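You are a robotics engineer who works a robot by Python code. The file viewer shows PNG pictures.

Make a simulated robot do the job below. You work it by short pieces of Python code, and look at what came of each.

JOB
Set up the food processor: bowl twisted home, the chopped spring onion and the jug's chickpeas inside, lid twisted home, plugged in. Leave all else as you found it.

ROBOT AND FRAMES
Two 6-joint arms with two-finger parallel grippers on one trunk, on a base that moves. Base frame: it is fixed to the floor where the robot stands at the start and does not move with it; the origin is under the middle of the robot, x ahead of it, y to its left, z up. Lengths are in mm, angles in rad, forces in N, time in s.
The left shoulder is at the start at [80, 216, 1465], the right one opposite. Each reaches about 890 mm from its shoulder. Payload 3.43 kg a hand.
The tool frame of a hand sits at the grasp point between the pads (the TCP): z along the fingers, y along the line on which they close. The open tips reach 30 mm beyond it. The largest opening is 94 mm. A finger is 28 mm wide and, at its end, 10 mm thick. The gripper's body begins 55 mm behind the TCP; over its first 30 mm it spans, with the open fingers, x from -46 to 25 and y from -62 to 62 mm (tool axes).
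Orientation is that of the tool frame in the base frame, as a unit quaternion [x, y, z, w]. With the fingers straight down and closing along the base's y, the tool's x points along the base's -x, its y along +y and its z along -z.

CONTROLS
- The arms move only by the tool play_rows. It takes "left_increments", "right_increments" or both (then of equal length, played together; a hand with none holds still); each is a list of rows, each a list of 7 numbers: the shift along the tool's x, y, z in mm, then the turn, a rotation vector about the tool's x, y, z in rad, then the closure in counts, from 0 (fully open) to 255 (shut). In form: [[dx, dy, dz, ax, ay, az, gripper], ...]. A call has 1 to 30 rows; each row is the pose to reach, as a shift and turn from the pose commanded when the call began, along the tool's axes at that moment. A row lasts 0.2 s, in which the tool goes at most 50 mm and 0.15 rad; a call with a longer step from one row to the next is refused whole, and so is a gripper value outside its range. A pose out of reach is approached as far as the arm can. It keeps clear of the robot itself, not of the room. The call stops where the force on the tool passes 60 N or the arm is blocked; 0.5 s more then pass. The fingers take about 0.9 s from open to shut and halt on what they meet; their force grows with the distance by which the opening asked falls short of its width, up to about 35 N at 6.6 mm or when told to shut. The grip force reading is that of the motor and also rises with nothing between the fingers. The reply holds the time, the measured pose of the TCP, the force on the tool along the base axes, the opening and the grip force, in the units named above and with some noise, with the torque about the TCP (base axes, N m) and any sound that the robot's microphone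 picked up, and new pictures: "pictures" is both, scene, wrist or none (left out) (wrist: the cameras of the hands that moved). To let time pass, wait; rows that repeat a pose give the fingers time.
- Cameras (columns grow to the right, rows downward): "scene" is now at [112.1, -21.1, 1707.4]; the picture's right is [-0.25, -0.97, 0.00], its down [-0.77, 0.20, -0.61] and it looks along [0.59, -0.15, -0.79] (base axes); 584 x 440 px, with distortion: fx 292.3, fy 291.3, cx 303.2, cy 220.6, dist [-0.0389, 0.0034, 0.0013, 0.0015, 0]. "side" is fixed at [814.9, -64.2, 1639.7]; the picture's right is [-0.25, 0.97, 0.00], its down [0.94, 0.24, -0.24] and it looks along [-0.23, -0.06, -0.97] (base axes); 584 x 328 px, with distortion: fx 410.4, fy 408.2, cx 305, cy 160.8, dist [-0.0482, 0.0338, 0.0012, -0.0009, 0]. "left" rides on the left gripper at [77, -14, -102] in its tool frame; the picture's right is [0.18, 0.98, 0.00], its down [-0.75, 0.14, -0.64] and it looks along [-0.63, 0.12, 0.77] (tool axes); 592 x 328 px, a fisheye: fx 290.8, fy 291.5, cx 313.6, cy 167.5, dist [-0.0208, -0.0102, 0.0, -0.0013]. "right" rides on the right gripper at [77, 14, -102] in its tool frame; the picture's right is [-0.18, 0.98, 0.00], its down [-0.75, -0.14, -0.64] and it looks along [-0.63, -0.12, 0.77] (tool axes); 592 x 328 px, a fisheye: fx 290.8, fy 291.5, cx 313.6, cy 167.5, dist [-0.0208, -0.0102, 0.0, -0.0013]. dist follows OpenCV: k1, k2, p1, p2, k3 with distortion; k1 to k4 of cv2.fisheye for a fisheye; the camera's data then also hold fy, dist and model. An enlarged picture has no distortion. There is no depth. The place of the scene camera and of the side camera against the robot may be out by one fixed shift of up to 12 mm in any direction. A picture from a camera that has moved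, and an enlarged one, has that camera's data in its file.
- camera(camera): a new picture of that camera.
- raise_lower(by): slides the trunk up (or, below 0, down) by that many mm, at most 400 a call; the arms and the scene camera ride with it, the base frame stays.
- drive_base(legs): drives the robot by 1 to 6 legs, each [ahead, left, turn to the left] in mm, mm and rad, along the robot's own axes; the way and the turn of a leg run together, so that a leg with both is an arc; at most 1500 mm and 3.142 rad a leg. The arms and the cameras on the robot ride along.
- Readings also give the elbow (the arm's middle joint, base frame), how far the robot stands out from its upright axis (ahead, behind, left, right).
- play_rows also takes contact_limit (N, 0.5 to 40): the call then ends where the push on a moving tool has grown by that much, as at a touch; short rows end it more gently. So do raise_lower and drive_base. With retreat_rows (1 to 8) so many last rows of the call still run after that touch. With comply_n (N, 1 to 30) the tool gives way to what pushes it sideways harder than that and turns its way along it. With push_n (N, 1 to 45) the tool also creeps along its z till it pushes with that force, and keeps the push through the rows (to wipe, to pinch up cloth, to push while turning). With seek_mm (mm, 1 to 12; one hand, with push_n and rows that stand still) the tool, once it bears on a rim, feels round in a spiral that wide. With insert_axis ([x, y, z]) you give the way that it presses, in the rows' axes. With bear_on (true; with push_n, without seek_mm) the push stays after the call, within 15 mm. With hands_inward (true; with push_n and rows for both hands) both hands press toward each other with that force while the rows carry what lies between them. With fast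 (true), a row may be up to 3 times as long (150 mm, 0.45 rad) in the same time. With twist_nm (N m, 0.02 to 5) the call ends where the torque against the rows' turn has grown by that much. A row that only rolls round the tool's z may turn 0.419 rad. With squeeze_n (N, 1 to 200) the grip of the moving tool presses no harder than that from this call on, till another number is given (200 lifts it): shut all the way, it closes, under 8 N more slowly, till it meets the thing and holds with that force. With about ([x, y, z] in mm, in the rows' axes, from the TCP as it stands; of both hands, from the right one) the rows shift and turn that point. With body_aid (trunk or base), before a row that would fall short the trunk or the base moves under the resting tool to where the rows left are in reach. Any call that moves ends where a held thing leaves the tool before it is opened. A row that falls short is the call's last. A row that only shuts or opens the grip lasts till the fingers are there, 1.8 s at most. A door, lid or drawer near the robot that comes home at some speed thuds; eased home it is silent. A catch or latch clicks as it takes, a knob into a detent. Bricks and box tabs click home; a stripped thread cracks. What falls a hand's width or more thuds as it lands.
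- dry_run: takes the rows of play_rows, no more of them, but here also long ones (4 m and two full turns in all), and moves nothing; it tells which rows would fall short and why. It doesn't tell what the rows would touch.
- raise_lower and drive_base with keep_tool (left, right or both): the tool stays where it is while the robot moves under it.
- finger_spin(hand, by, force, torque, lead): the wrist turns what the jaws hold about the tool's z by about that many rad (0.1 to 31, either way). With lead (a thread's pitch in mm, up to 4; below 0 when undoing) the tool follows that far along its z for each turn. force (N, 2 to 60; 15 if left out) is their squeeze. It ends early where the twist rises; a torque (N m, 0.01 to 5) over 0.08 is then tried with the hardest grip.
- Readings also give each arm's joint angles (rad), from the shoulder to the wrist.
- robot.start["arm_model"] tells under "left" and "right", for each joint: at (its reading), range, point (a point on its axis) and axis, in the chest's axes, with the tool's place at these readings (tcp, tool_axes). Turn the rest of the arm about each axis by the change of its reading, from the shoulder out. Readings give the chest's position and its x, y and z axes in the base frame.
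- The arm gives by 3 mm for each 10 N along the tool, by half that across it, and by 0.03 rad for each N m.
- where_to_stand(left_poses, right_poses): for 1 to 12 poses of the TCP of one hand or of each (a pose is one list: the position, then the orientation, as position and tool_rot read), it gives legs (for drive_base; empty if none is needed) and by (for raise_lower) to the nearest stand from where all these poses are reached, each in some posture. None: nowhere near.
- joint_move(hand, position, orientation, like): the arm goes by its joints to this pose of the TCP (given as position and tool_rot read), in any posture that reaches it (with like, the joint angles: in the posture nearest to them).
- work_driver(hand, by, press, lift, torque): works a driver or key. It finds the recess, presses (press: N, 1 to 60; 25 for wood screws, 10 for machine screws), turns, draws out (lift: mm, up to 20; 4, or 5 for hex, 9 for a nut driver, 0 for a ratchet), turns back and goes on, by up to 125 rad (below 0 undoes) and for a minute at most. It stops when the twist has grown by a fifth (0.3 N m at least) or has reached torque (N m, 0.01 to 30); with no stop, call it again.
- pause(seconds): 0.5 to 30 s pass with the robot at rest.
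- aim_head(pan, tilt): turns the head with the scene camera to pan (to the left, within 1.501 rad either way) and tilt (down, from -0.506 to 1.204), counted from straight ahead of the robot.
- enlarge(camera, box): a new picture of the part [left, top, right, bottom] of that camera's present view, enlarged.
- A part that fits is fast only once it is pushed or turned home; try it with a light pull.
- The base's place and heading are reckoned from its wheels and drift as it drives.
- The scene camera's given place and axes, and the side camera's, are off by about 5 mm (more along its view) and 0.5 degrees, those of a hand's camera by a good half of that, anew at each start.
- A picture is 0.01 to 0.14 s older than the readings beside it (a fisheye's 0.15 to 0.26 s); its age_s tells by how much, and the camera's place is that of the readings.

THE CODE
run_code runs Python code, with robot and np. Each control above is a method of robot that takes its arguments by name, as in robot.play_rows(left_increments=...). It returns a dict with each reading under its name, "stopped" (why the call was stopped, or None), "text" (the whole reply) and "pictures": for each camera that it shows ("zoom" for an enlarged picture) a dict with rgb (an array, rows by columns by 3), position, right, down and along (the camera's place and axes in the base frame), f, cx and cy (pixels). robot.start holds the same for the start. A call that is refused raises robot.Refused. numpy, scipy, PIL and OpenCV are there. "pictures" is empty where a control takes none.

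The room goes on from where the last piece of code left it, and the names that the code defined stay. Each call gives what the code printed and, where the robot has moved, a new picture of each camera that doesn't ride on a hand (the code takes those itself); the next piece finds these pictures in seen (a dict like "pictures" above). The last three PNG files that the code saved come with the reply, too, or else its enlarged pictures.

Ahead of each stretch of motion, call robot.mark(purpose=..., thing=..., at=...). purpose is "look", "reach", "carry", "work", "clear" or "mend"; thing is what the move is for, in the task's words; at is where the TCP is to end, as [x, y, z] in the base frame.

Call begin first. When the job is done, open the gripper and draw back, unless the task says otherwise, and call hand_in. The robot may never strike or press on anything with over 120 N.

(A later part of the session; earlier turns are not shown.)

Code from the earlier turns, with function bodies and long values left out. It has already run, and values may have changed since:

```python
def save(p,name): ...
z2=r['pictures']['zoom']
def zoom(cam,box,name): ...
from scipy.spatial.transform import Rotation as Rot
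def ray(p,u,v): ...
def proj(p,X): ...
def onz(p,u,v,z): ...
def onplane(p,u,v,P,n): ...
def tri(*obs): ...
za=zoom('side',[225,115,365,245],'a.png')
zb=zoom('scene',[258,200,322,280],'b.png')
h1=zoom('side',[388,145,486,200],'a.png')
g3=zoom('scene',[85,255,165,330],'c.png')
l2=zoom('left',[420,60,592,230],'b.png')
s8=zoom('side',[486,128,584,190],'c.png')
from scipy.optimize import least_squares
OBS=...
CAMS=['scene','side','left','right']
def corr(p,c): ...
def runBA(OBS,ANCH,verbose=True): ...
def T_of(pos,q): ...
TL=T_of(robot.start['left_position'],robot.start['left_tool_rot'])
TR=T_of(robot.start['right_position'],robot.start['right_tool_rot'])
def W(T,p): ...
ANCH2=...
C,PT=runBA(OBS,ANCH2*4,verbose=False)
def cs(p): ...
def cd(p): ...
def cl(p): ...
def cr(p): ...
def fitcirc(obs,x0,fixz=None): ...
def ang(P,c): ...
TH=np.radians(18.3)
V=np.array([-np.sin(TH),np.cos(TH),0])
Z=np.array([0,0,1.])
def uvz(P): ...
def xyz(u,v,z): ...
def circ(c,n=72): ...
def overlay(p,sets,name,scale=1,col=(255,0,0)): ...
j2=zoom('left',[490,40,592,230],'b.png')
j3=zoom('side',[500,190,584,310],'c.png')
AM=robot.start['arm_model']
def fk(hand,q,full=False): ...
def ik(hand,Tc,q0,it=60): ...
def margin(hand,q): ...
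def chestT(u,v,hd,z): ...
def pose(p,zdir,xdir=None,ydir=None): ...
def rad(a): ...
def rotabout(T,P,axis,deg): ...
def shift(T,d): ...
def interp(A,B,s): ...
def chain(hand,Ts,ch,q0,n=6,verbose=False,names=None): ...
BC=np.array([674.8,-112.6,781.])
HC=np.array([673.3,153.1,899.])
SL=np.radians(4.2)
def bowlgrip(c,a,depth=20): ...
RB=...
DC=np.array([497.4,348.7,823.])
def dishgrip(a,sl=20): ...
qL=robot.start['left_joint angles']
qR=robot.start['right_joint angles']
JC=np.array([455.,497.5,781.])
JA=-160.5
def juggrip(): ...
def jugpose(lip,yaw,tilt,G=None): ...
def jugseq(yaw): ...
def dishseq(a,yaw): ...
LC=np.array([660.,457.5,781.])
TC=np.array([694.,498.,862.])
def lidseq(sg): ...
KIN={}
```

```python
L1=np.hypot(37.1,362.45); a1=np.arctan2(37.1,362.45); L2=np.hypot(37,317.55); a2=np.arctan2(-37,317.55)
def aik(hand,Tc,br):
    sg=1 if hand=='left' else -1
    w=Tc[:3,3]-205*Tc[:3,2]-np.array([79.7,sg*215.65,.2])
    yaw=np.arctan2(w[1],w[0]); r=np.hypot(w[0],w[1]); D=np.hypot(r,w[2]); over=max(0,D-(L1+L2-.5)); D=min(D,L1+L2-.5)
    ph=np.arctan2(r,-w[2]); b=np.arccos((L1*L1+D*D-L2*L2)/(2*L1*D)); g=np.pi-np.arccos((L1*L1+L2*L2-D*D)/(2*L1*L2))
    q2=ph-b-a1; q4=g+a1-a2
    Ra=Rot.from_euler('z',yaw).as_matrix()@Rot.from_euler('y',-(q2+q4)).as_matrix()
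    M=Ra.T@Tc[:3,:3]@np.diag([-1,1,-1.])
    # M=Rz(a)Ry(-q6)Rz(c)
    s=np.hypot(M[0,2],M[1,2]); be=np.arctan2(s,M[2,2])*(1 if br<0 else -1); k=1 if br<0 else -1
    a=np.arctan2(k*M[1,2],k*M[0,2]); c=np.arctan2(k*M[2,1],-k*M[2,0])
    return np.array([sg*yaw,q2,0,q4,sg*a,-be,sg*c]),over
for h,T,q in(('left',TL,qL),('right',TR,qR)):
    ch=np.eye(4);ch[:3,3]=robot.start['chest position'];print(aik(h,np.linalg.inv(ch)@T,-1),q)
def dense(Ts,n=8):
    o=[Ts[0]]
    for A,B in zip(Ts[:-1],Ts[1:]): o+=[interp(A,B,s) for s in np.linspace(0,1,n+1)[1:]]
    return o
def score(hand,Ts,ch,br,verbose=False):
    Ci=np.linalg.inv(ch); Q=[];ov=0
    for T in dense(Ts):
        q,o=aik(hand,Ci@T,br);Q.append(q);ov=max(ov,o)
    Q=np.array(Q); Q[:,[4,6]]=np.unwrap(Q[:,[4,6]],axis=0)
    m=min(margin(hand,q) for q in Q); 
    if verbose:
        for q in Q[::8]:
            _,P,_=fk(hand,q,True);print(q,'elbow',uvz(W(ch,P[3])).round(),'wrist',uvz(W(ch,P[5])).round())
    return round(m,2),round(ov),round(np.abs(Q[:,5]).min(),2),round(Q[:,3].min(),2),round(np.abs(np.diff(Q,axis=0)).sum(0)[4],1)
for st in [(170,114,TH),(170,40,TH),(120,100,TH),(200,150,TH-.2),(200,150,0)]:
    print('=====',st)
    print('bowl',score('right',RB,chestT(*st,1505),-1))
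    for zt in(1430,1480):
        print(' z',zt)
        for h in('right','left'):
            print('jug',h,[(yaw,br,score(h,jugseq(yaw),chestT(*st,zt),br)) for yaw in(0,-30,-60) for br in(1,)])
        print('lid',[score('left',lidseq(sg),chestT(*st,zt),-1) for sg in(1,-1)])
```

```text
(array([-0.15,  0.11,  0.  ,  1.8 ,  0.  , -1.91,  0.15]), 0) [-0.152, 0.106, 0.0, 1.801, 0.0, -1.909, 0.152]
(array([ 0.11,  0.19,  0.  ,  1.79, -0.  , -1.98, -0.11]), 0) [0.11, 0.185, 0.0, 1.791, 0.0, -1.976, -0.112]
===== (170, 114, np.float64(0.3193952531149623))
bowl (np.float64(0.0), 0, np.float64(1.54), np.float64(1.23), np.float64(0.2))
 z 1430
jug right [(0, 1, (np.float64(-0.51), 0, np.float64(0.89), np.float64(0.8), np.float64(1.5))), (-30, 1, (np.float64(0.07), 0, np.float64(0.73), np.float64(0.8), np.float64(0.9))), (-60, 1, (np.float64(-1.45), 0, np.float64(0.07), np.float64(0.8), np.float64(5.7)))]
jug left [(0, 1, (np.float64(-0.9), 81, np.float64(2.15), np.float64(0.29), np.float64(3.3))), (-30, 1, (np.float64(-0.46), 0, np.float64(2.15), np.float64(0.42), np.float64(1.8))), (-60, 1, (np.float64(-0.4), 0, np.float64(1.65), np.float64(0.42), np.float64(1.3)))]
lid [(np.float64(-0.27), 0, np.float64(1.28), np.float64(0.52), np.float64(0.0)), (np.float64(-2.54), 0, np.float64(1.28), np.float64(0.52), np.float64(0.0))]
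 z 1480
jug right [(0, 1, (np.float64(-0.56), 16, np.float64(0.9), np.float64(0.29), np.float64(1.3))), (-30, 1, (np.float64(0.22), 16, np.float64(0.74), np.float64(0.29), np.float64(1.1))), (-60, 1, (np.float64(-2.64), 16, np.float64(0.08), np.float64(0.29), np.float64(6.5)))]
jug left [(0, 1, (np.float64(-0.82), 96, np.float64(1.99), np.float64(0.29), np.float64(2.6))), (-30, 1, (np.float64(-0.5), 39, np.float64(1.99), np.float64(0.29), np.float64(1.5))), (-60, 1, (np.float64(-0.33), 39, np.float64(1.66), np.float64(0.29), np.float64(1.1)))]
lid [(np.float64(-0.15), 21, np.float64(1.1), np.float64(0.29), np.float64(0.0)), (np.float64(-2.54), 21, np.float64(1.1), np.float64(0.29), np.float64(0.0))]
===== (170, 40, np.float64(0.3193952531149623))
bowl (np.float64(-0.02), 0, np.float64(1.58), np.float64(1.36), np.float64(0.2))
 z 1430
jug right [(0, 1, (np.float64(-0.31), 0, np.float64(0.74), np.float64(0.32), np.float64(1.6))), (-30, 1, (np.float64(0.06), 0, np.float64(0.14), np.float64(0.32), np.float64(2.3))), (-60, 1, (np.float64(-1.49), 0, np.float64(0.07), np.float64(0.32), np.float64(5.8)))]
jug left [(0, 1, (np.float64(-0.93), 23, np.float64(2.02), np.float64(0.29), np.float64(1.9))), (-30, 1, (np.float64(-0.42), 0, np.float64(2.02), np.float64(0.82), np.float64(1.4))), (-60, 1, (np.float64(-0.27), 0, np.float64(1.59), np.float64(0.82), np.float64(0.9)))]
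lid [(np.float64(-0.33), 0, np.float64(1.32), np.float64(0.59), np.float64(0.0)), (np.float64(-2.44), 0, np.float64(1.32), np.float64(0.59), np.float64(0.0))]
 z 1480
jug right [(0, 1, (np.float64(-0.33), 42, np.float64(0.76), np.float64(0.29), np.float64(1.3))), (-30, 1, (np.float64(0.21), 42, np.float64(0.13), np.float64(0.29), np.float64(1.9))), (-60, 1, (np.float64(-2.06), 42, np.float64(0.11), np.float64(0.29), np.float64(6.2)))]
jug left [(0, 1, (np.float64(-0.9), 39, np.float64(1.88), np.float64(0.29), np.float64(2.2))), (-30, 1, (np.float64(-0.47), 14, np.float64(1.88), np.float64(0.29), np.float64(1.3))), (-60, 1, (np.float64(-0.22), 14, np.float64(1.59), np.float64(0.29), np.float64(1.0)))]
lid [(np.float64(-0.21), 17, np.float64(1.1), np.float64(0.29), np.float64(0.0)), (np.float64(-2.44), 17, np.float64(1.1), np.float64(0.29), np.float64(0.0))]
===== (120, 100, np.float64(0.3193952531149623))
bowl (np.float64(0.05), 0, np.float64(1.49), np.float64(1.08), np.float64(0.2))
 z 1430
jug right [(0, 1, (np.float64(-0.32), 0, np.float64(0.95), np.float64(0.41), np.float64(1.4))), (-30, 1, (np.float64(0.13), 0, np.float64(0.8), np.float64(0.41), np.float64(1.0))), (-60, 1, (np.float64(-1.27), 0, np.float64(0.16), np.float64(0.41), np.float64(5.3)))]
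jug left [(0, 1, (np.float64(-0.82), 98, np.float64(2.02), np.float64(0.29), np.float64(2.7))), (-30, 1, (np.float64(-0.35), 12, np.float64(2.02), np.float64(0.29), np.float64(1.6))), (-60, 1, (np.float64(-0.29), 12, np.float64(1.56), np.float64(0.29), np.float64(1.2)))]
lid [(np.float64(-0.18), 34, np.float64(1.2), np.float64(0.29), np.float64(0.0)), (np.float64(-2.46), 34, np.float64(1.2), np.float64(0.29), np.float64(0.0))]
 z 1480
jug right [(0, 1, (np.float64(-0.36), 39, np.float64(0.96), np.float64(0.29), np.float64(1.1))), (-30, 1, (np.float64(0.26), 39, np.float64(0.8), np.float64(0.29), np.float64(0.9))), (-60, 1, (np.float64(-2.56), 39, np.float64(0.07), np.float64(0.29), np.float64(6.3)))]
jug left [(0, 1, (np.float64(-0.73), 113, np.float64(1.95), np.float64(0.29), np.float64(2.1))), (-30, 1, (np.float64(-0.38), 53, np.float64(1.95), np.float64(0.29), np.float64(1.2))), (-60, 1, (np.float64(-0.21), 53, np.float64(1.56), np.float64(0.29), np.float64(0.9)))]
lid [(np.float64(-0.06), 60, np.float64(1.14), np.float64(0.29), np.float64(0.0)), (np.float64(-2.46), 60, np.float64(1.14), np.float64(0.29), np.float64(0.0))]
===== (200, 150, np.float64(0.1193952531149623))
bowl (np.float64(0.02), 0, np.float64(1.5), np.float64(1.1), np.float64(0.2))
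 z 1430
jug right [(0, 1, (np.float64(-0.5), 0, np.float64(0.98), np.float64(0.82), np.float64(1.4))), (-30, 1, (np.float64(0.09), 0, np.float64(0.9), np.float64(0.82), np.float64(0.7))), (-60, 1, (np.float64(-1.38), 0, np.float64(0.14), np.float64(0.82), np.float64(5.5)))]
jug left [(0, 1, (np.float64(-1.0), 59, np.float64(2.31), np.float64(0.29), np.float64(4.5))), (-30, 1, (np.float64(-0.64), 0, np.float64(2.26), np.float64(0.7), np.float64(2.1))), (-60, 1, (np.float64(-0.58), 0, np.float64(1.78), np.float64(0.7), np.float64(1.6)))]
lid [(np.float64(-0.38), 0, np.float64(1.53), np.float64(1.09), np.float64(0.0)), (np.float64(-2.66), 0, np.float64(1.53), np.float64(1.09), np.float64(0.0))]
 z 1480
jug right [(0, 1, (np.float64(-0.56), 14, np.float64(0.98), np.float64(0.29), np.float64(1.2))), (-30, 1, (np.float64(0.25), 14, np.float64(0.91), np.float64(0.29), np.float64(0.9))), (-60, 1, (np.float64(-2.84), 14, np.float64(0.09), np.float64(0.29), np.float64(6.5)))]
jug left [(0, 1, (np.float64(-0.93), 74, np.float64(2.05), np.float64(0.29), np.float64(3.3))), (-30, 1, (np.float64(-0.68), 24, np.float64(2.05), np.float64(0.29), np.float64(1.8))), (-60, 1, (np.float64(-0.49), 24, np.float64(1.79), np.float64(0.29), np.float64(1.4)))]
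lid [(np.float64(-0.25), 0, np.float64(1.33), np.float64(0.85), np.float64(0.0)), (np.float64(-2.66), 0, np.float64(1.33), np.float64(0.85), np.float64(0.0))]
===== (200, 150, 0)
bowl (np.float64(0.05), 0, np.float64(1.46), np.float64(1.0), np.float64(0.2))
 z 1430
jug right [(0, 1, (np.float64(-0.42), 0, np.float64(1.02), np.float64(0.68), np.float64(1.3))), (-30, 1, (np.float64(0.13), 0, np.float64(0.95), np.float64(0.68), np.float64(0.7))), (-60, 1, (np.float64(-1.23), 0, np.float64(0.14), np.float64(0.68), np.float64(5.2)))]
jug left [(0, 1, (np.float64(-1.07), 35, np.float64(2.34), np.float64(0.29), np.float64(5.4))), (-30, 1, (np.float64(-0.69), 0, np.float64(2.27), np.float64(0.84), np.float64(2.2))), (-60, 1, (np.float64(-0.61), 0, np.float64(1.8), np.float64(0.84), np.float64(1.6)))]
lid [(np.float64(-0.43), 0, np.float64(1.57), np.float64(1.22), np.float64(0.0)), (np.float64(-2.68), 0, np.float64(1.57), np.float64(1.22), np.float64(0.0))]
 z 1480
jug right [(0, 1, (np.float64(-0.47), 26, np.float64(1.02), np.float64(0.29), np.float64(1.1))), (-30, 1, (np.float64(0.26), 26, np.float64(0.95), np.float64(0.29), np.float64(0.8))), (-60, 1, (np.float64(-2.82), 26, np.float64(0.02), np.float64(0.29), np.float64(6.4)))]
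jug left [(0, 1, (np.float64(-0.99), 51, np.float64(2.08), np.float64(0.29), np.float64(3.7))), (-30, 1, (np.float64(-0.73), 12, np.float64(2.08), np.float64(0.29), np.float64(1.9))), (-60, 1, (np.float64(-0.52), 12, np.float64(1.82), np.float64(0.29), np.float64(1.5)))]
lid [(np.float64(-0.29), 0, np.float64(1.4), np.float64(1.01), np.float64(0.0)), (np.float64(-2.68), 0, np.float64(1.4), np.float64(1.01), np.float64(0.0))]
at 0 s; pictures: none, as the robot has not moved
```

```python
S={'r':robot.start}
D=np.eye(4)   # world = D @ odometry frame
def keep(r):
    if 'left_position' in r: S['r']=r
    return r
def cur(h):
    r=S['r']; return D@T_of(r[h+'_position'],r[h+'_tool_rot'])
def chest():
    r=S['r'];T=np.eye(4);T[:3,:3]=np.array(r['chest axes']).T;T[:3,3]=r['chest position'];return D@T
def axes(p): return np.stack([p['right'],p['down'],p['along']],1)
LOC={}
for c in('scene','left','right'):
    A=axes(robot.start['pictures'][c]); LOC[c]=np.r_[A.T@C[c][:3],A.T@C[c][3:]]
def fixcam(p,c):
    if c=='side': return corr(p,C['side'])
    A=axes(p); q=corr(p,np.r_[A@LOC[c][:3],A@LOC[c][3:]])
    q['position']=W(D,q['position'])
    for k in('right','down','along'): q[k]=D[:3,:3]@q[k]
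    return q
def look(cam,box=None,name='a.png'):
    p=robot.camera(camera=cam)['pictures'][cam] if box is None else robot.enlarge(camera=cam,box=box)['pictures']['zoom']
    if name: save(p,name)
    q=fixcam(p,cam); q['raw']=p; q['cam']=cam; return q
def show(r,hands=('left','right')):
    print('t',r.get('t'),'stopped',r.get('stopped'))
    for h in hands:
        T=cur(h);print(h,'uvz',uvz(T[:3,3]).round(1),'F',r.get(h+'_ft_force'),'M',r.get(h+'_ft_torque'),'w',r.get(h+'_width'),'g',r.get(h+'_gripper_force'),'q',r.get(h+'_joint angles'))
    ex=[l for l in r['text'].split('\n') if not any(l.startswith(k) for k in('t:','left_','right_','trunk','robot x','stands','chest','head'))]
    print('chest z',r['chest position'][2],ex)
def mark(purpose,thing,T):
    P=T[:3,3] if np.ndim(T)==2 else T
    robot.mark(purpose=purpose,thing=thing,at=[round(float(x),1) for x in W(np.linalg.inv(D),P)])
pg=bowlgrip(BC,-92)
mark('reach','bowl',pg)
r=keep(robot.raise_lower(by=42));show(r)
r=keep(robot.drive_base(legs=[[118,143,0.317]]));show(r);print(r['robot x, y, heading'])
print(r['text'])
```

```text
t 1.1 stopped None
left uvz [ 489.7    3.5 1013.9] F [-0.2, -0.1, 0.9] M [-0.01, -0.01, -0.01] w 93.9 g 0.0 q [-0.152, 0.106, 0.0, 1.799, 0.0, -1.908, 0.152]
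right uvz [ 381.6 -400.7 1042.7] F [0.6, 0.3, -0.7] M [-0.03, 0.04, -0.01] w 94.1 g 0.1 q [0.11, 0.185, 0.0, 1.792, 0.0, -1.977, -0.11]
chest z 1506.7 []
t 3.5 stopped None
left uvz [ 606.5  281.3 1014.9] F [-0.4, 0.0, 0.6] M [0.0, 0.0, -0.01] w 93.9 g 0.0 q [-0.152, 0.108, 0.0, 1.803, 0.0, -1.911, 0.152]
right uvz [ 627.1 -136.5 1042.5] F [-0.3, 0.3, 0.1] M [0.01, 0.0, 0.03] w 94.1 g 0.0 q [0.11, 0.185, 0.0, 1.792, 0.0, -1.977, -0.11]
chest z 1505.7 []
[98.8, 164.8, 0.31]
t: 3.5
left_position: [487.5, 457.5, 1014.9]
left_tool_rot: [-0.155, 0.988, -0.001, -0.001]
left_ft_force: [-0.4, 0.0, 0.6]
left_ft_torque: [0.0, 0.0, -0.01]
left_width: 93.9
left_gripper_force: 0.0
left_joint angles: [-0.152, 0.108, 0.0, 1.803, 0.0, -1.911, 0.152]
left_elbow: [180.1, 404.7, 1150.5]
right_position: [638.3, 67.3, 1042.5]
right_tool_rot: [-0.155, 0.988, -0.001, -0.002]
right_ft_force: [-0.3, 0.3, 0.1]
right_ft_torque: [0.01, 0.0, 0.03]
right_width: 94.1
right_gripper_force: 0.0
right_joint angles: [0.11, 0.185, 0.0, 1.792, 0.0, -1.977, -0.11]
right_elbow: [336.2, 3.7, 1154.8]
trunk travel left (down, up): [-838.0, 2.0]
robot x, y, heading: [98.8, 164.8, 0.31]
stands out: [534.0, 337.0, 354.0, 364.0]
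chest position: [95.8, 166.9, 1505.7]
chest axes: [[0.9522, 0.3056, -0.0013], [-0.3056, 0.9522, -0.0016], [0.0008, 0.0019, 1.0]]
head pan, tilt: [-0.251, 0.913]
at 3 s; pictures: scene, side
```

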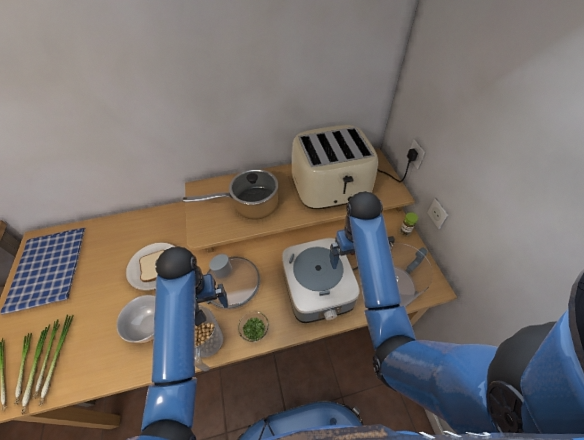

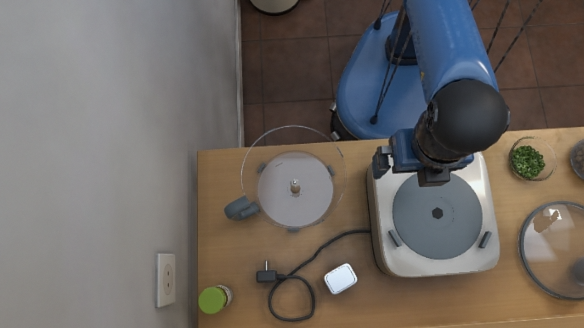

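```python
n1=look('scene',[275,235,375,330],'a.png')
n2=look('scene',[395,190,475,310],'b.png')
n3=look('scene',[185,245,285,350],'c.png')
for p in(n1,n2): print({k:proj(p,PT[k])[0].round(1).tolist() for k in PT})
```

```text
{'hex': [265.0, 151.8], 'knob': [328.3, 379.5], 'spin': [630.1, 194.4], 'corner': [909.6, 293.1], 'sh1': [818.9, -88.5], 'sh2': [806.0, -106.7], 'cumin': [699.2, -85.0], 'lugA': [717.2, 275.0], 'hookB': [360.7, 72.1], 'pin': [606.7, 51.4]}
{'hex': [-132.9, 285.0], 'knob': [-83.0, 464.0], 'spin': [154.2, 318.5], 'corner': [374.0, 396.0], 'sh1': [302.7, 96.0], 'sh2': [292.5, 81.8], 'cumin': [208.5, 98.8], 'lugA': [222.7, 381.8], 'hookB': [-57.6, 222.3], 'pin': [135.8, 206.0]}
at 3 s; pictures: a.png, b.png, c.png
```

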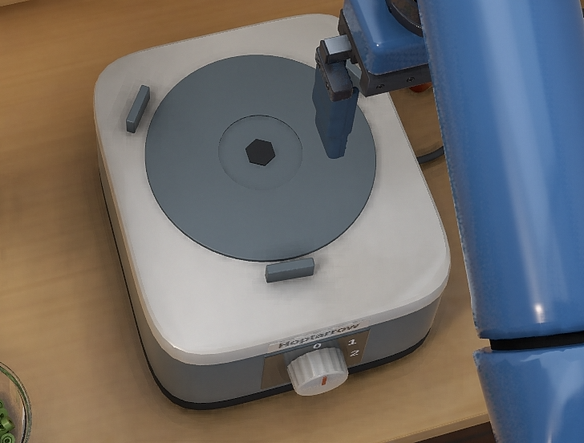

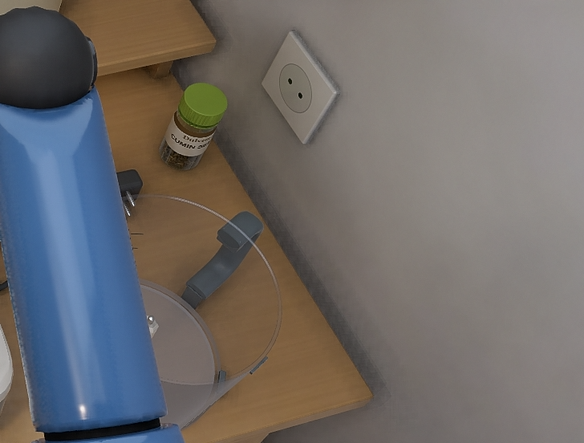

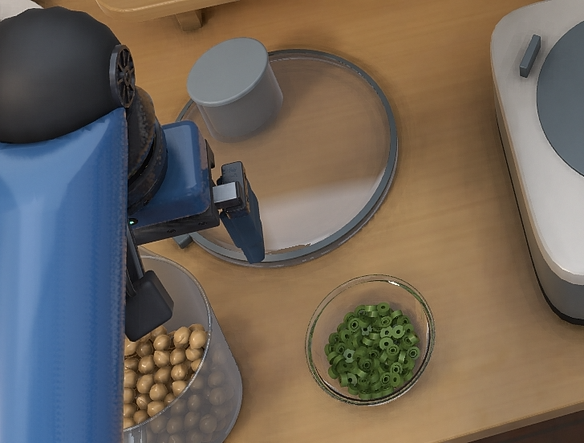

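```python
n4=look('right',None,'a.png'); n5=look('left',None,'b.png'); n6=look('side',[360,120,490,200],'c.png')
print({k:proj(n4,PT[k])[0].round(1).tolist() for k in PT})
```

```text
{'hex': [393.7, 104.3], 'knob': [366.1, -51.9], 'spin': [150.1, 70.4], 'corner': [66.4, 42.4], 'sh1': [83.1, 219.8], 'sh2': [89.7, 227.5], 'cumin': [132.6, 217.5], 'lugA': [126.6, 36.2], 'hookB': [316.2, 155.1], 'pin': [171.6, 151.3]}
at 3 s; pictures: a.png, b.png, c.png
```

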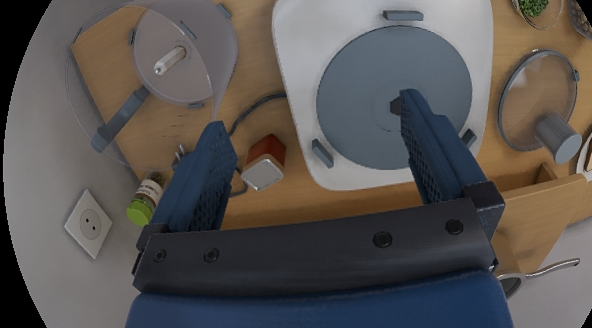

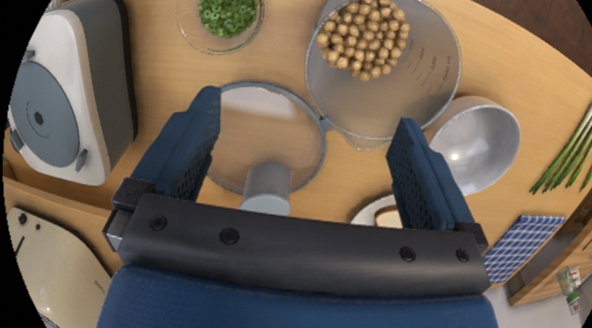

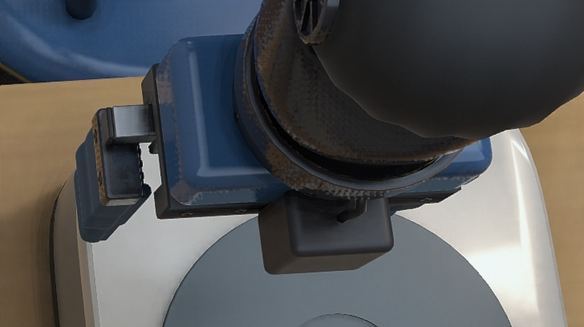

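```python
n7=look('right',[55,10,215,265],'a.png'); n8=look('right',[300,0,480,180],'b.png'); n9=look('left',[0,40,130,200],'c.png')
for p in(n7,n8,n9): print({k:proj(p,PT[k])[0].round(1).tolist() for k in PT})
```

```text
{'hex': [796.4, 296.9], 'knob': [775.2, 2.8], 'spin': [421.0, 230.4], 'corner': [158.1, 120.8], 'sh1': [265.9, 480.3], 'sh2': [283.6, 492.7], 'cumin': [394.1, 465.6], 'lugA': [352.8, 154.3], 'hookB': [686.8, 369.1], 'pin': [473.2, 361.8]}
{'hex': [246.3, 392.6], 'knob': [207.3, -148.5], 'spin': [-444.4, 270.2], 'corner': [-928.0, 68.6], 'sh1': [-729.7, 730.0], 'sh2': [-697.1, 752.8], 'cumin': [-493.9, 702.9], 'lugA': [-569.8, 130.3], 'hookB': [44.7, 525.4], 'pin': [-348.4, 512.1]}
{'hex': [80.4, 255.8], 'knob': [23.1, 122.7], 'spin': [-165.7, 149.6], 'corner': [-405.4, -11.8], 'sh1': [-294.8, 257.4], 'sh2': [-262.9, 269.1], 'cumin': [-104.0, 276.5], 'lugA': [-166.4, 96.1], 'hookB': [33.2, 271.5], 'pin': [-18.9, 240.2]}
at 3 s; pictures: a.png, b.png, c.png
```

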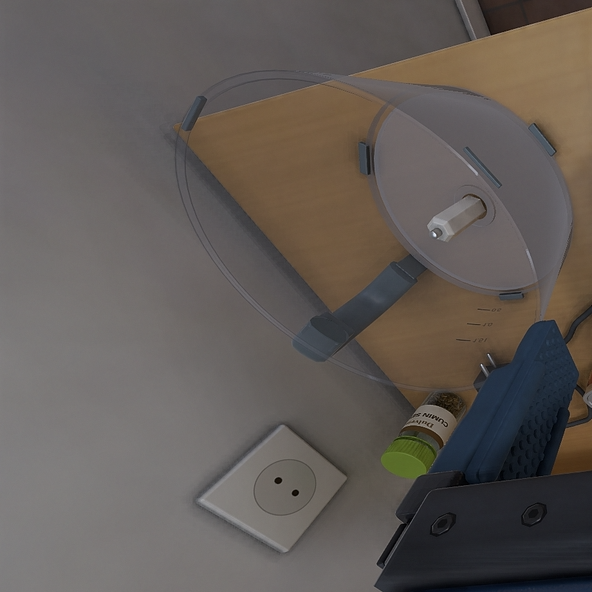

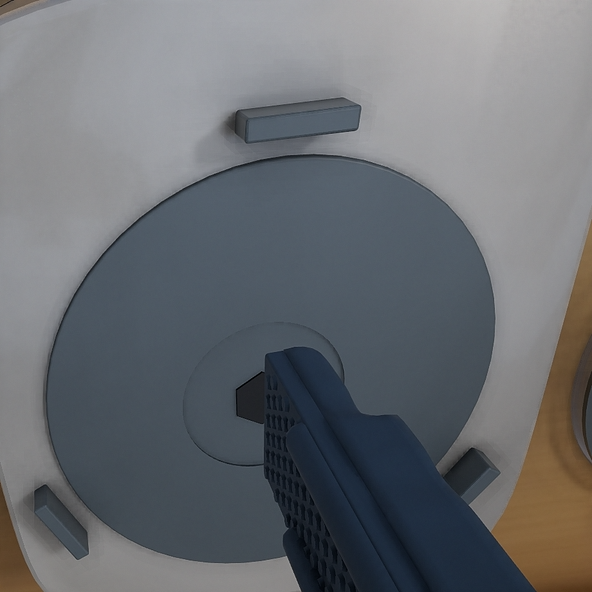

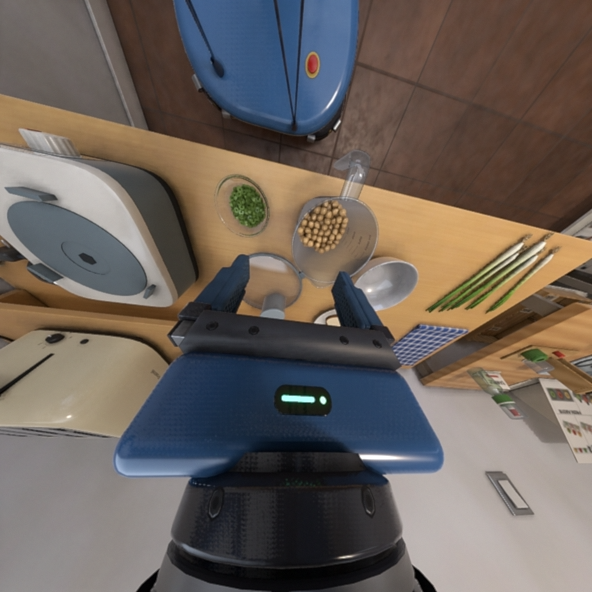

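```python
m1=look('left',[290,-20,480,170] if False else [290,0,470,165],'a.png'); m2=look('left',[190,70,345,225],'b.png'); m3=look('left',[165,0,280,70],'c.png')
```

```text
at 3 s; pictures: a.png, b.png, c.png
```

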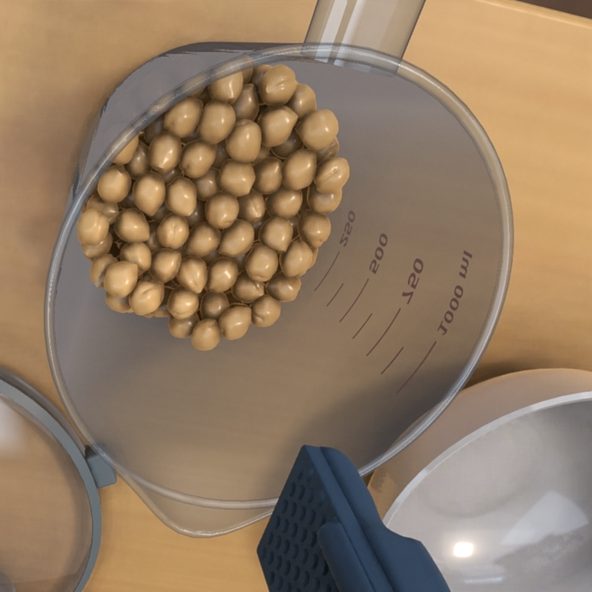

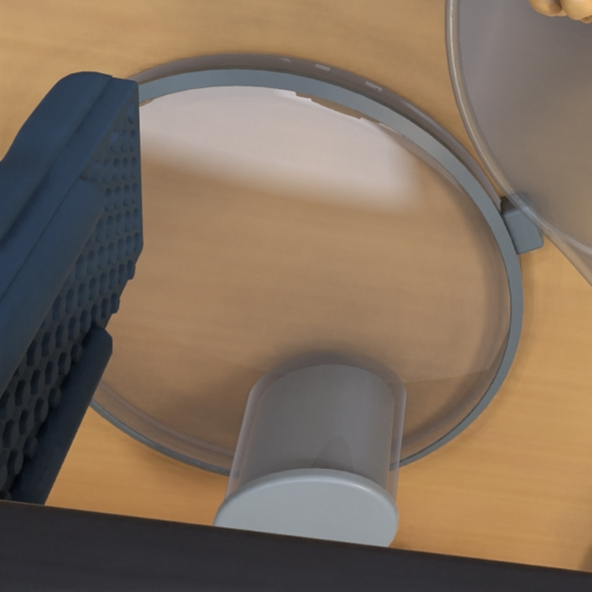

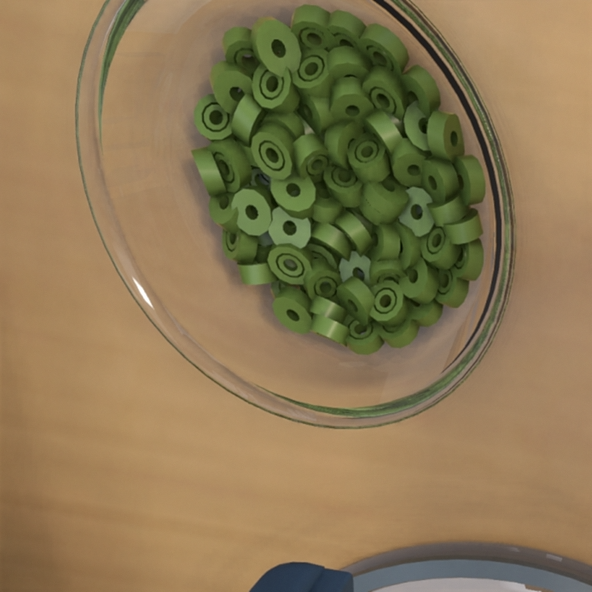

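```python
O2={k:[(c,p,u,v,0) for c,p,u,v in vv] for k,vv in OBS.items() if k not in('hookB',)}
def add(k,q,u,v,ep=1): O2.setdefault(k,[]).append((q['cam'],q['raw'],u,v,ep))
add('hex',n1,260,152);add('knob',n1,324,381);add('sh1',n2,300,96);add('sh2',n2,290,82);add('cumin',n2,205,101);add('corner',n2,371,396);add('spin',n2,150,320)
add('spin',n7,437,232);add('sh1',n7,278,481);add('sh2',n7,295.5,493);add('cumin',n7,404,462);add('lugA',n7,364,157);add('corner',n7,176,126)
add('hex',n8,262,399);add('hex',n9,88,259)
O2['hookF']=[('side',h1,291,100.5,0)];add('hookF',n8,303,124);add('hookF',n1,290,265)
O2['tab']=[('scene',g3,146,362,0),('side',j3,569,83,0),('left',j2,105,437,0)];add('tab',m2,523,229);add('tab',m1,102,470)
O2['ring']=[('side',s8,205,198,0)];add('ring',m3,252,212);add('ring',n3,349,356)
def mkD(x):
    T=np.eye(4);T[:3,:3]=Rot.from_euler('z',x[2]*1e-3).as_matrix();T[:2,3]=x[:2];return T
def camfix(p,c,loc,Dm):
    A=axes(p); q=corr(p,np.r_[A@loc[:3],A@loc[3:]])
    if c!='side':
        q['position']=W(Dm,q['position'])
        for k in('right','down','along'): q[k]=Dm[:3,:3]@q[k]
    return q
def BA2(O2,ANCH,nep=1,verbose=True):
    names=list(O2); X0=np.array([PT[n] if n in PT else tri(*[(p,u,v) for c,p,u,v,e in O2[n]])[0] for n in names])
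    def unpack(x):
        L={}
        for i,c in enumerate(CAMS):
            cc=x[3+6*i:9+6*i].copy();cc[3:]*=1e-3
            if c in('scene','side'): cc[:3]+=axes(robot.start['pictures'][c]).T@x[:3]
            L[c]=cc
        Ds=[np.eye(4)]+[mkD(x[27+3*k:30+3*k]) for k in range(nep)]
        return L,Ds,x[27+3*nep:].reshape(-1,3)
    def res(x):
        L,Ds,X=unpack(x); r=list(x[:3]/5)+list(x[27:27+3*nep]/10)
        for i,c in enumerate(CAMS):
            s=1 if i<2 else .55
            r+=list(x[3+6*i:6+6*i]/(3.5*s))+list(x[6+6*i:9+6*i]/(6*s))
        for n,P in zip(names,X):
            for c,p,u,v,e in O2[n]: r+=list((proj(camfix(p,c,L[c],Ds[e]),P)[0]-[u,v])/1.5)
        for c,p,u,v,P in ANCH: r+=list((proj(camfix(p,c,L[c],Ds[0]),P)[0]-[u,v])/(10 if c=='scene' else 3))
        return np.array(r)
    s=least_squares(res,np.r_[np.zeros(27+3*nep),X0.ravel()],loss='soft_l1');L,Ds,X=unpack(s.x)
    if verbose:
        print('D',s.x[27:27+3*nep])
        for c in L: print(c,L[c][:3],np.degrees(L[c][3:]))
        for n,P in zip(names,X): print(n,P,[(c[:2]+str(e),np.round(proj(camfix(p,c,L[c],Ds[e]),P)[0]-[u,v],1).tolist()) for c,p,u,v,e in O2[n]])
        print([np.round(proj(camfix(p,c,L[c],Ds[0]),P)[0]-[u,v],1).tolist() for c,p,u,v,P in ANCH])
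    return L,Ds,dict(zip(names,X))
LOC,Ds,PT2=BA2(O2,ANCH2)
```

```text
D [-0.58 -8.25  3.09]
scene [-4.98  2.57  7.47] [0.14 0.36 0.01]
side [6.58 5.52 8.7 ] [-0.01  0.11 -0.11]
left [ 0.66 -0.55  0.16] [ 0.03  0.15 -0.08]
right [ 3.86 -2.78 -2.46] [ 0.17 -0.12 -0.  ]
hex [673.96 153.62 897.33] [('si0', [-0.3, 0.4]), ('sc0', [-0.2, 0.8]), ('ri0', [0.1, 0.5]), ('sc1', [-2.2, -1.2]), ('ri1', [-0.2, -0.7]), ('le1', [-1.7, -0.6])]
knob [529.51 105.8  853.45] [('le0', [-0.8, 0.3]), ('ri0', [-0.2, -0.5]), ('sc0', [-0.3, 2.3]), ('sc1', [-3.1, -0.8])]
spin [ 674.96 -112.01  859.34] [('si0', [0.1, -1.2]), ('sc0', [0.5, 0.8]), ('le0', [1.7, 0.1]), ('sc1', [-0.6, -0.9]), ('ri1', [-2.5, 1.0])]
corner [ 647.58 -339.79  778.02] [('si0', [-1.5, 0.6]), ('le0', [0.9, -0.4]), ('ri0', [0.9, 0.5]), ('sc1', [0.6, 1.5]), ('ri1', [-1.0, -0.7])]
sh1 [ 889.83 -269.26  931.26] [('si0', [0.7, -0.0]), ('sc0', [2.0, -0.6]), ('le0', [0.8, 1.2]), ('sc1', [-0.6, -0.0]), ('ri1', [-0.0, -1.1])]
sh2 [ 907.77 -263.42  931.06] [('si0', [1.0, 0.3]), ('sc0', [2.1, -0.3]), ('le0', [0.3, 0.8]), ('sc1', [-0.8, -0.3]), ('ri1', [-0.3, -0.9])]
cumin [ 920.25 -197.01  882.44] [('si0', [0.9, 0.4]), ('sc0', [1.7, 1.1]), ('sc1', [-0.2, -1.9]), ('ri1', [-0.2, 3.0])]
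lugA [ 649.8  -194.01  785.75] [('si0', [-0.2, 0.4]), ('ri0', [0.1, -0.5]), ('le0', [-1.3, 0.6]), ('ri1', [0.9, 0.2])]
pin [ 831.35 -128.48  809.81] [('si0', [-0.6, -0.2]), ('sc0', [-1.1, 0.2])]
hookF [583.87 132.37 910.65] [('si0', [-0.7, -0.5]), ('ri1', [0.1, 0.2]), ('sc1', [-2.5, -0.2])]
tab [582.4  523.31 793.37] [('sc0', [-0.6, 1.2]), ('si0', [-0.2, 0.8]), ('le0', [-0.2, 6.2]), ('le1', [-0.1, -0.2]), ('le1', [-0.4, -0.5])]
ring [511.94 332.5  799.09] [('si0', [0.7, 0.6]), ('le1', [0.4, -0.8]), ('sc1', [45.5, -27.3])]
[[3.0, 0.9], [-1.4, 0.1], [0.4, -2.9], [2.1, 0.5], [0.4, 1.6], [0.4, -3.3], [0.1, -5.0], [-0.6, -1.6], [-1.6, -12.7]]
at 3 s; pictures: none, as the robot has not moved
```

```python
O2['ring']=O2['ring'][:2]; O2['tab']=[o for o in O2['tab'] if not(o[0]=='left' and o[4]==0)]
LOC,Ds,PT=BA2(O2,ANCH2,verbose=False); D=Ds[1]; print(D.round(4),{k:uvz(v).round(1).tolist() for k,v in PT.items()})
def fixcam(p,c): return camfix(p,c,LOC[c],D)
def cs(p): return camfix(p,'scene',LOC['scene'],np.eye(4))
def cd(p): return camfix(p,'side',LOC['side'],np.eye(4))
def cl(p): return camfix(p,'left',LOC['left'],np.eye(4))
def cr(p): return camfix(p,'right',LOC['right'],np.eye(4))
def re(q): 
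    o=fixcam(q['raw'],q['cam']);o['raw']=q['raw'];o['cam']=q['cam'];return o
n1,n2,n3,n7,n8,n9,m1,m2,m3=[re(q) for q in(n1,n2,n3,n7,n8,n9,m1,m2,m3)]
rim=fitcirc([(cd(za),[(157,155),(290,27),(421,160),(290,284),(195,66),(385,66),(200,252)]),(cs(zb),[(119,165),(275,45),(431,165),(278,294),(165,262),(385,262),(165,80)]),(n7,[(177,160),(265,74),(400,108),(540,300),(460,390),(240,290)])],[670,-115,900,90]);print('rim',rim)
disc=fitcirc([(cd(z2),[(200,180),(372,182),(286,95),(286,266)]),(n8,[(47,395),(315,156),(495,315),(230,562),(130,225)]),(n1,[(145,155),(260,55),(376,160),(260,261)])],[670,150,900,75]);print('disc',disc)
overlay(n7,[circ(rim[0]),circ([*PT['spin'][:2],779,82])],'a.png',1.5)
overlay(n8,[circ(disc[0])],'b.png',1.3)
def rows_from(T0,Ts,grips):
    Ti=np.linalg.inv(T0); out=[]
    for T,g in zip(Ts,grips):
        M=Ti@T; out.append([*M[:3,3],*Rot.from_matrix(M[:3,:3]).as_rotvec(),g])
    return [[round(float(x),4) for x in r] for r in out]
def smooth(Ts,blend=40,n=400):
    # polyline of poses with rounded corners, as dense poses
    L=[max(np.linalg.norm(B[:3,3]-A[:3,3]),300*Rot.from_matrix(B[:3,:3]@A[:3,:3].T).magnitude(),1e-6) for A,B in zip(Ts[:-1],Ts[1:])]
    out=[];st=Ts[0]
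    for i in range(len(L)):
        if i<len(L)-1:
            b=blend[i] if np.ndim(blend) else blend
            e=interp(Ts[i],Ts[i+1],1-min(.5,b/L[i])); f=interp(Ts[i+1],Ts[i+2],min(.5,b/L[i+1]))
        else: e=Ts[-1]
        out+=[interp(st,e,s) for s in np.linspace(0,1,25)]
        if i<len(L)-1:
            out+=[interp(interp(e,Ts[i+1],s),interp(Ts[i+1],f,s),s) for s in np.linspace(0,1,15)]; st=f
    return out
def sample(P,v=40,w=.12,n=None,ramp=2.):
    d=np.array([max(np.linalg.norm(B[:3,3]-A[:3,3])/v,Rot.from_matrix(B[:3,:3]@A[:3,:3].T).magnitude()/w,1e-9) for A,B in zip(P[:-1],P[1:])]); s=np.r_[0,np.cumsum(d)]
    N=max(2,int(np.ceil(s[-1]+min(ramp,s[-1])))) if n is None else n
    k=np.arange(N)+.5; sp=np.minimum(1,np.minimum(k,N-k)/min(ramp,N/2)); c=np.cumsum(sp)/sp.sum()*s[-1]
    o=[]
    for x in c:
        i=min(np.searchsorted(s,x,side='right')-1,len(d)-1); o.append(interp(P[i],P[i+1],min(1,(x-s[i])/d[i])))
    return o
def cnt(wd): return float(np.clip(255*(1-wd/94),0,255))
GR={'left':0,'right':0}
def plan(h,Ts,v=40,w=.12,blend=40,n=None): return sample(smooth([cur(h)]+list(Ts),blend),v,w,n)
def play(paths,grips={},dry=False,**kw):
    N=max(len(p) for p in paths.values()); a={}
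    for h,p in paths.items():
        p=list(p)+[p[-1]]*(N-len(p)); g=grips.get(h,GR[h]); g=list(g)+[g[-1]]*(N-len(g)) if np.ndim(g) else [g]*N
        a[h+'_increments']=rows_from(cur(h),p,g)
        if not dry: GR[h]=g[-1]
    if dry:
        r=robot.dry_run(**a); print('dry',N,r['text']); return r
    kw.setdefault('pictures','none')
    r=keep(robot.play_rows(**a,**kw)); show(r,list(paths)); return r
def qs(h,P,br=-1,ch=None,every=1):
    ch=chest() if ch is None else ch
    for T in P[::every]:
        q,o=aik(h,np.linalg.inv(ch)@T,br); print(uvz(T[:3,3]).round(),q,round(o),round(margin(h,q),2))
```

```text
[[ 1.   -0.    0.   -0.29]
 [ 0.    1.    0.   -7.5 ]
 [ 0.    0.    1.    0.  ]
 [ 0.    0.    0.    1.  ]] {'hex': [688.5, -65.3, 897.5], 'knob': [535.7, -65.7, 853.8], 'spin': [605.9, -318.0, 859.5], 'corner': [508.2, -526.0, 778.1], 'sh1': [760.6, -535.1, 931.3], 'sh2': [779.5, -535.2, 931.1], 'cumin': [812.3, -476.1, 882.4], 'lugA': [556.2, -388.2, 785.8], 'pin': [749.4, -383.0, 809.6], 'hookF': [596.2, -57.2, 910.7], 'tab': [717.3, 313.8, 794.3], 'ring': [591.2, 154.9, 799.5]}
rim (array([ 676.01, -111.76,  924.73,   92.85]), np.float64(2.672172176131184))
disc (array([673.15, 153.43, 898.2 ,  81.13]), np.float64(0.8521012264906744))
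at 3 s; pictures: a.png, b.png
```

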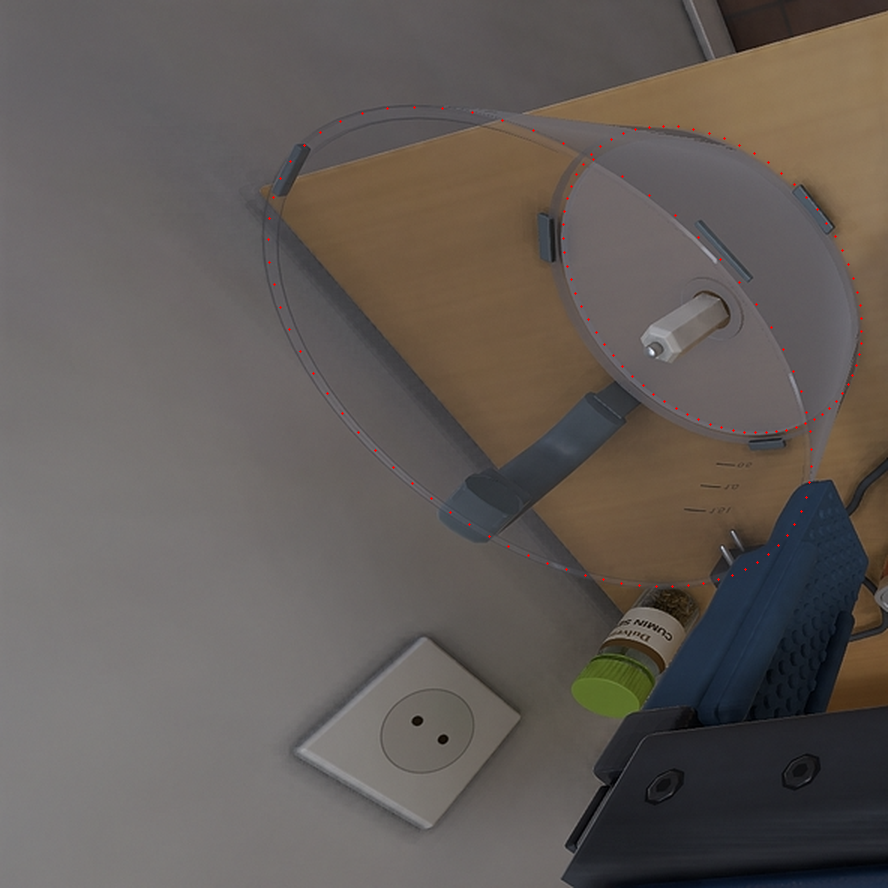

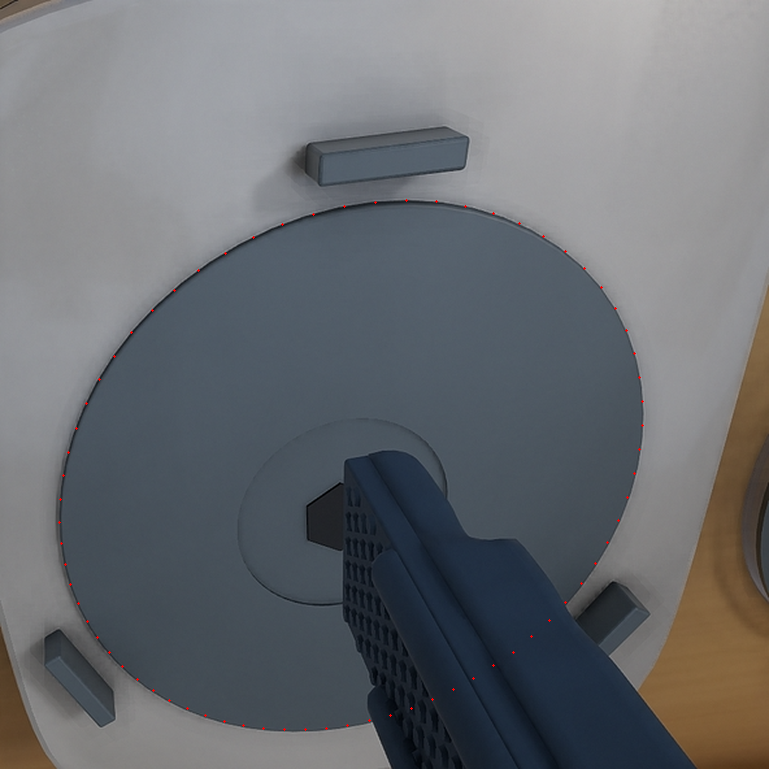

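```python
BC=np.array([675.3,-112.0,780.]); HC=np.array([673.4,153.5,898.])
G=bowlgrip(BC,-92)
P=plan('right',[shift(G,-G[:3,2]*95),G],blend=35)
qs('right',P,every=2)
mark('reach','bowl',G)
r=play({'right':P},{'right':list(np.linspace(40,cnt(36),5))})
a=look('right',None,'a.png'); b=look('side',[200,100,380,260],'b.png')
```

```text
[ 623. -152. 1041.] [ 0.13  0.18  0.    1.79  0.   -1.97 -0.12] 0 0.03
[ 610. -219. 1030.] [ 0.31  0.18  0.    1.76  0.02 -1.94 -0.2 ] 0 0.07
[ 594. -297. 1017.] [ 0.51  0.22  0.    1.66  0.04 -1.89 -0.29] 0 0.12
[ 579. -374. 1005.] [ 0.68  0.3   0.    1.5   0.06 -1.83 -0.36] 0 0.18
[ 574. -406.  944.] [ 0.74  0.35  0.    1.24  0.07 -1.62 -0.39] 0 0.39
[ 575. -403.  904.] [ 0.74  0.37  0.    1.09  0.07 -1.48 -0.39] 0 0.52
t 6.6 stopped None
right uvz [ 573.5 -405.2  903.6] F [-0.3, -0.2, 0.1] M [-0.02, -0.01, -0.03] w 36.4 g 0.1 q [0.74, 0.367, 0.0, 1.093, 0.075, -1.485, -0.4]
chest z 1507.0 ["right joints allow a turn about the tool's z of: [3.316, -2.618]"]
at 7 s; pictures: scene, side, a.png, b.png
```

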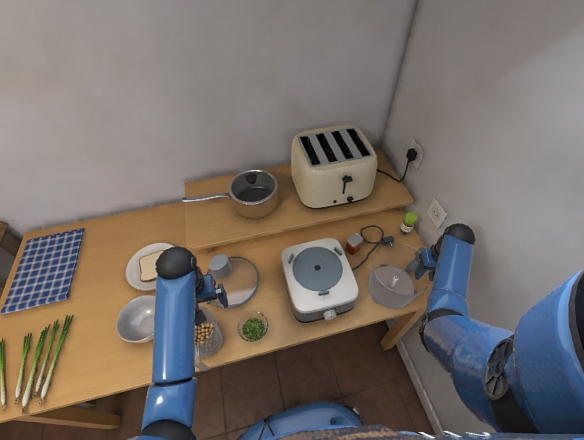

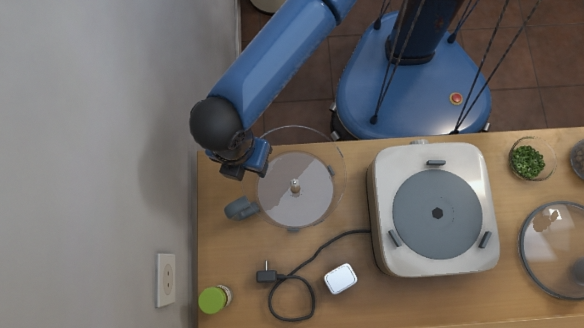

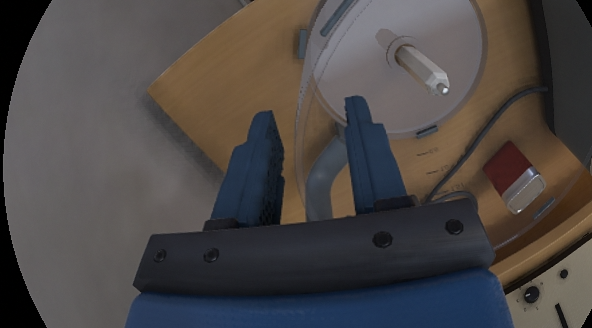

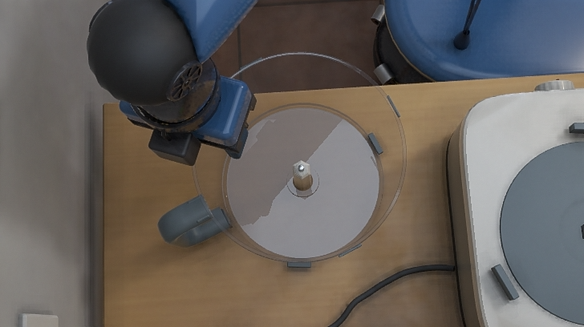

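```python
r=play({'right':[interp(cur('right'),G,.6),G,G,G]},{'right':255})
a=look('right',[280,0,500,160],None)
overlay(a,[circ([*BC[:2],924.5,92.8]),[PT['spin']]],'a.png',1.3)
print(np.linalg.inv(G)@cur('right'))
```

```text
t 7.5 stopped None
right uvz [ 575.4 -401.7  904.4] F [0.8, -0.2, -0.1] M [0.24, 0.09, -0.12] w 7.4 g 35.1 q [0.73, 0.363, 0.0, 1.1, 0.07, -1.484, -0.387]
chest z 1507.0 ["right joints allow a turn about the tool's z of: [3.316, -2.618]"]
[[ 1.   -0.   -0.   -0.22]
 [ 0.    1.    0.    1.3 ]
 [ 0.   -0.    1.   -0.31]
 [ 0.    0.    0.    1.  ]]
at 8 s; pictures: scene, side, a.png
```

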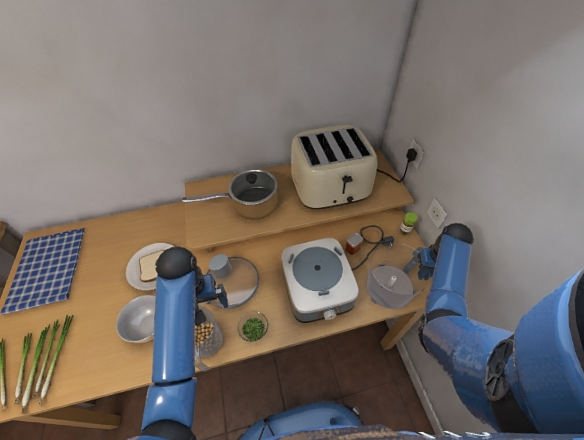

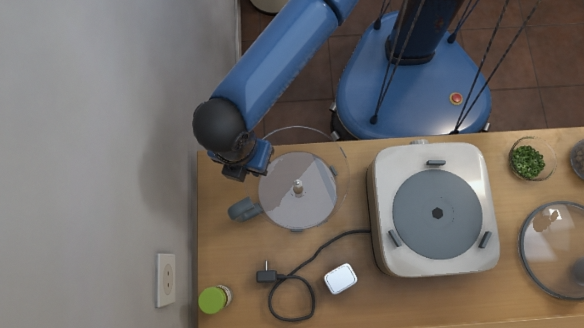

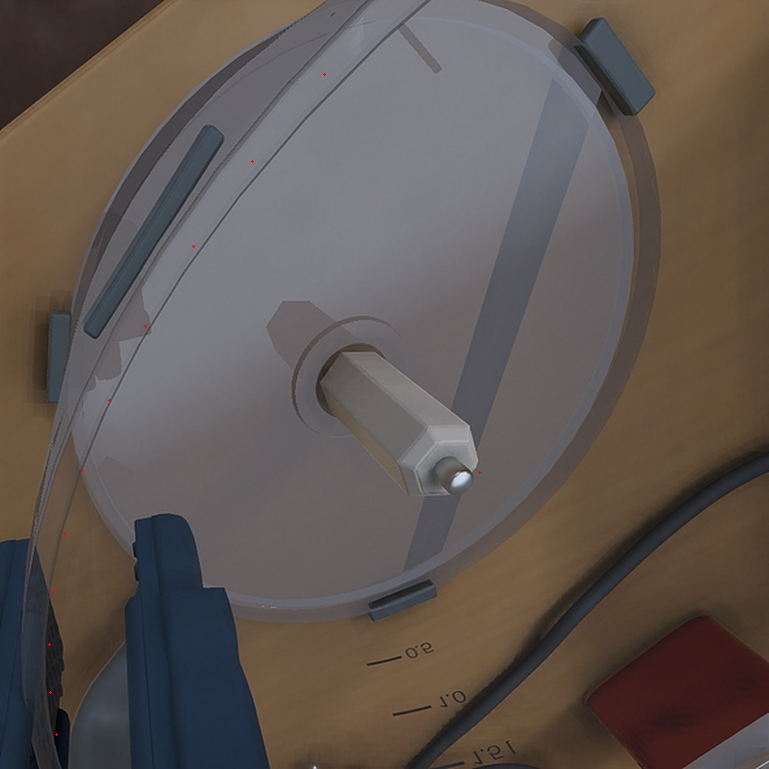

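```python
r=keep(robot.camera(camera='side')); print([k for k in r])
a=look('right',[260,0,500,200],'a.png'); b=look('side',[225,115,365,245],'b.png'); c=look('scene',[355,235,445,320],'c.png')
show(S['r'],['right'])
```

```text
['stopped', 'text', 'taken', 'pictures']
t 7.5 stopped None
right uvz [ 575.4 -401.7  904.4] F [0.8, -0.2, -0.1] M [0.24, 0.09, -0.12] w 7.4 g 35.1 q [0.73, 0.363, 0.0, 1.1, 0.07, -1.484, -0.387]
chest z 1507.0 ["right joints allow a turn about the tool's z of: [3.316, -2.618]"]
at 8 s; pictures: a.png, b.png, c.png
```

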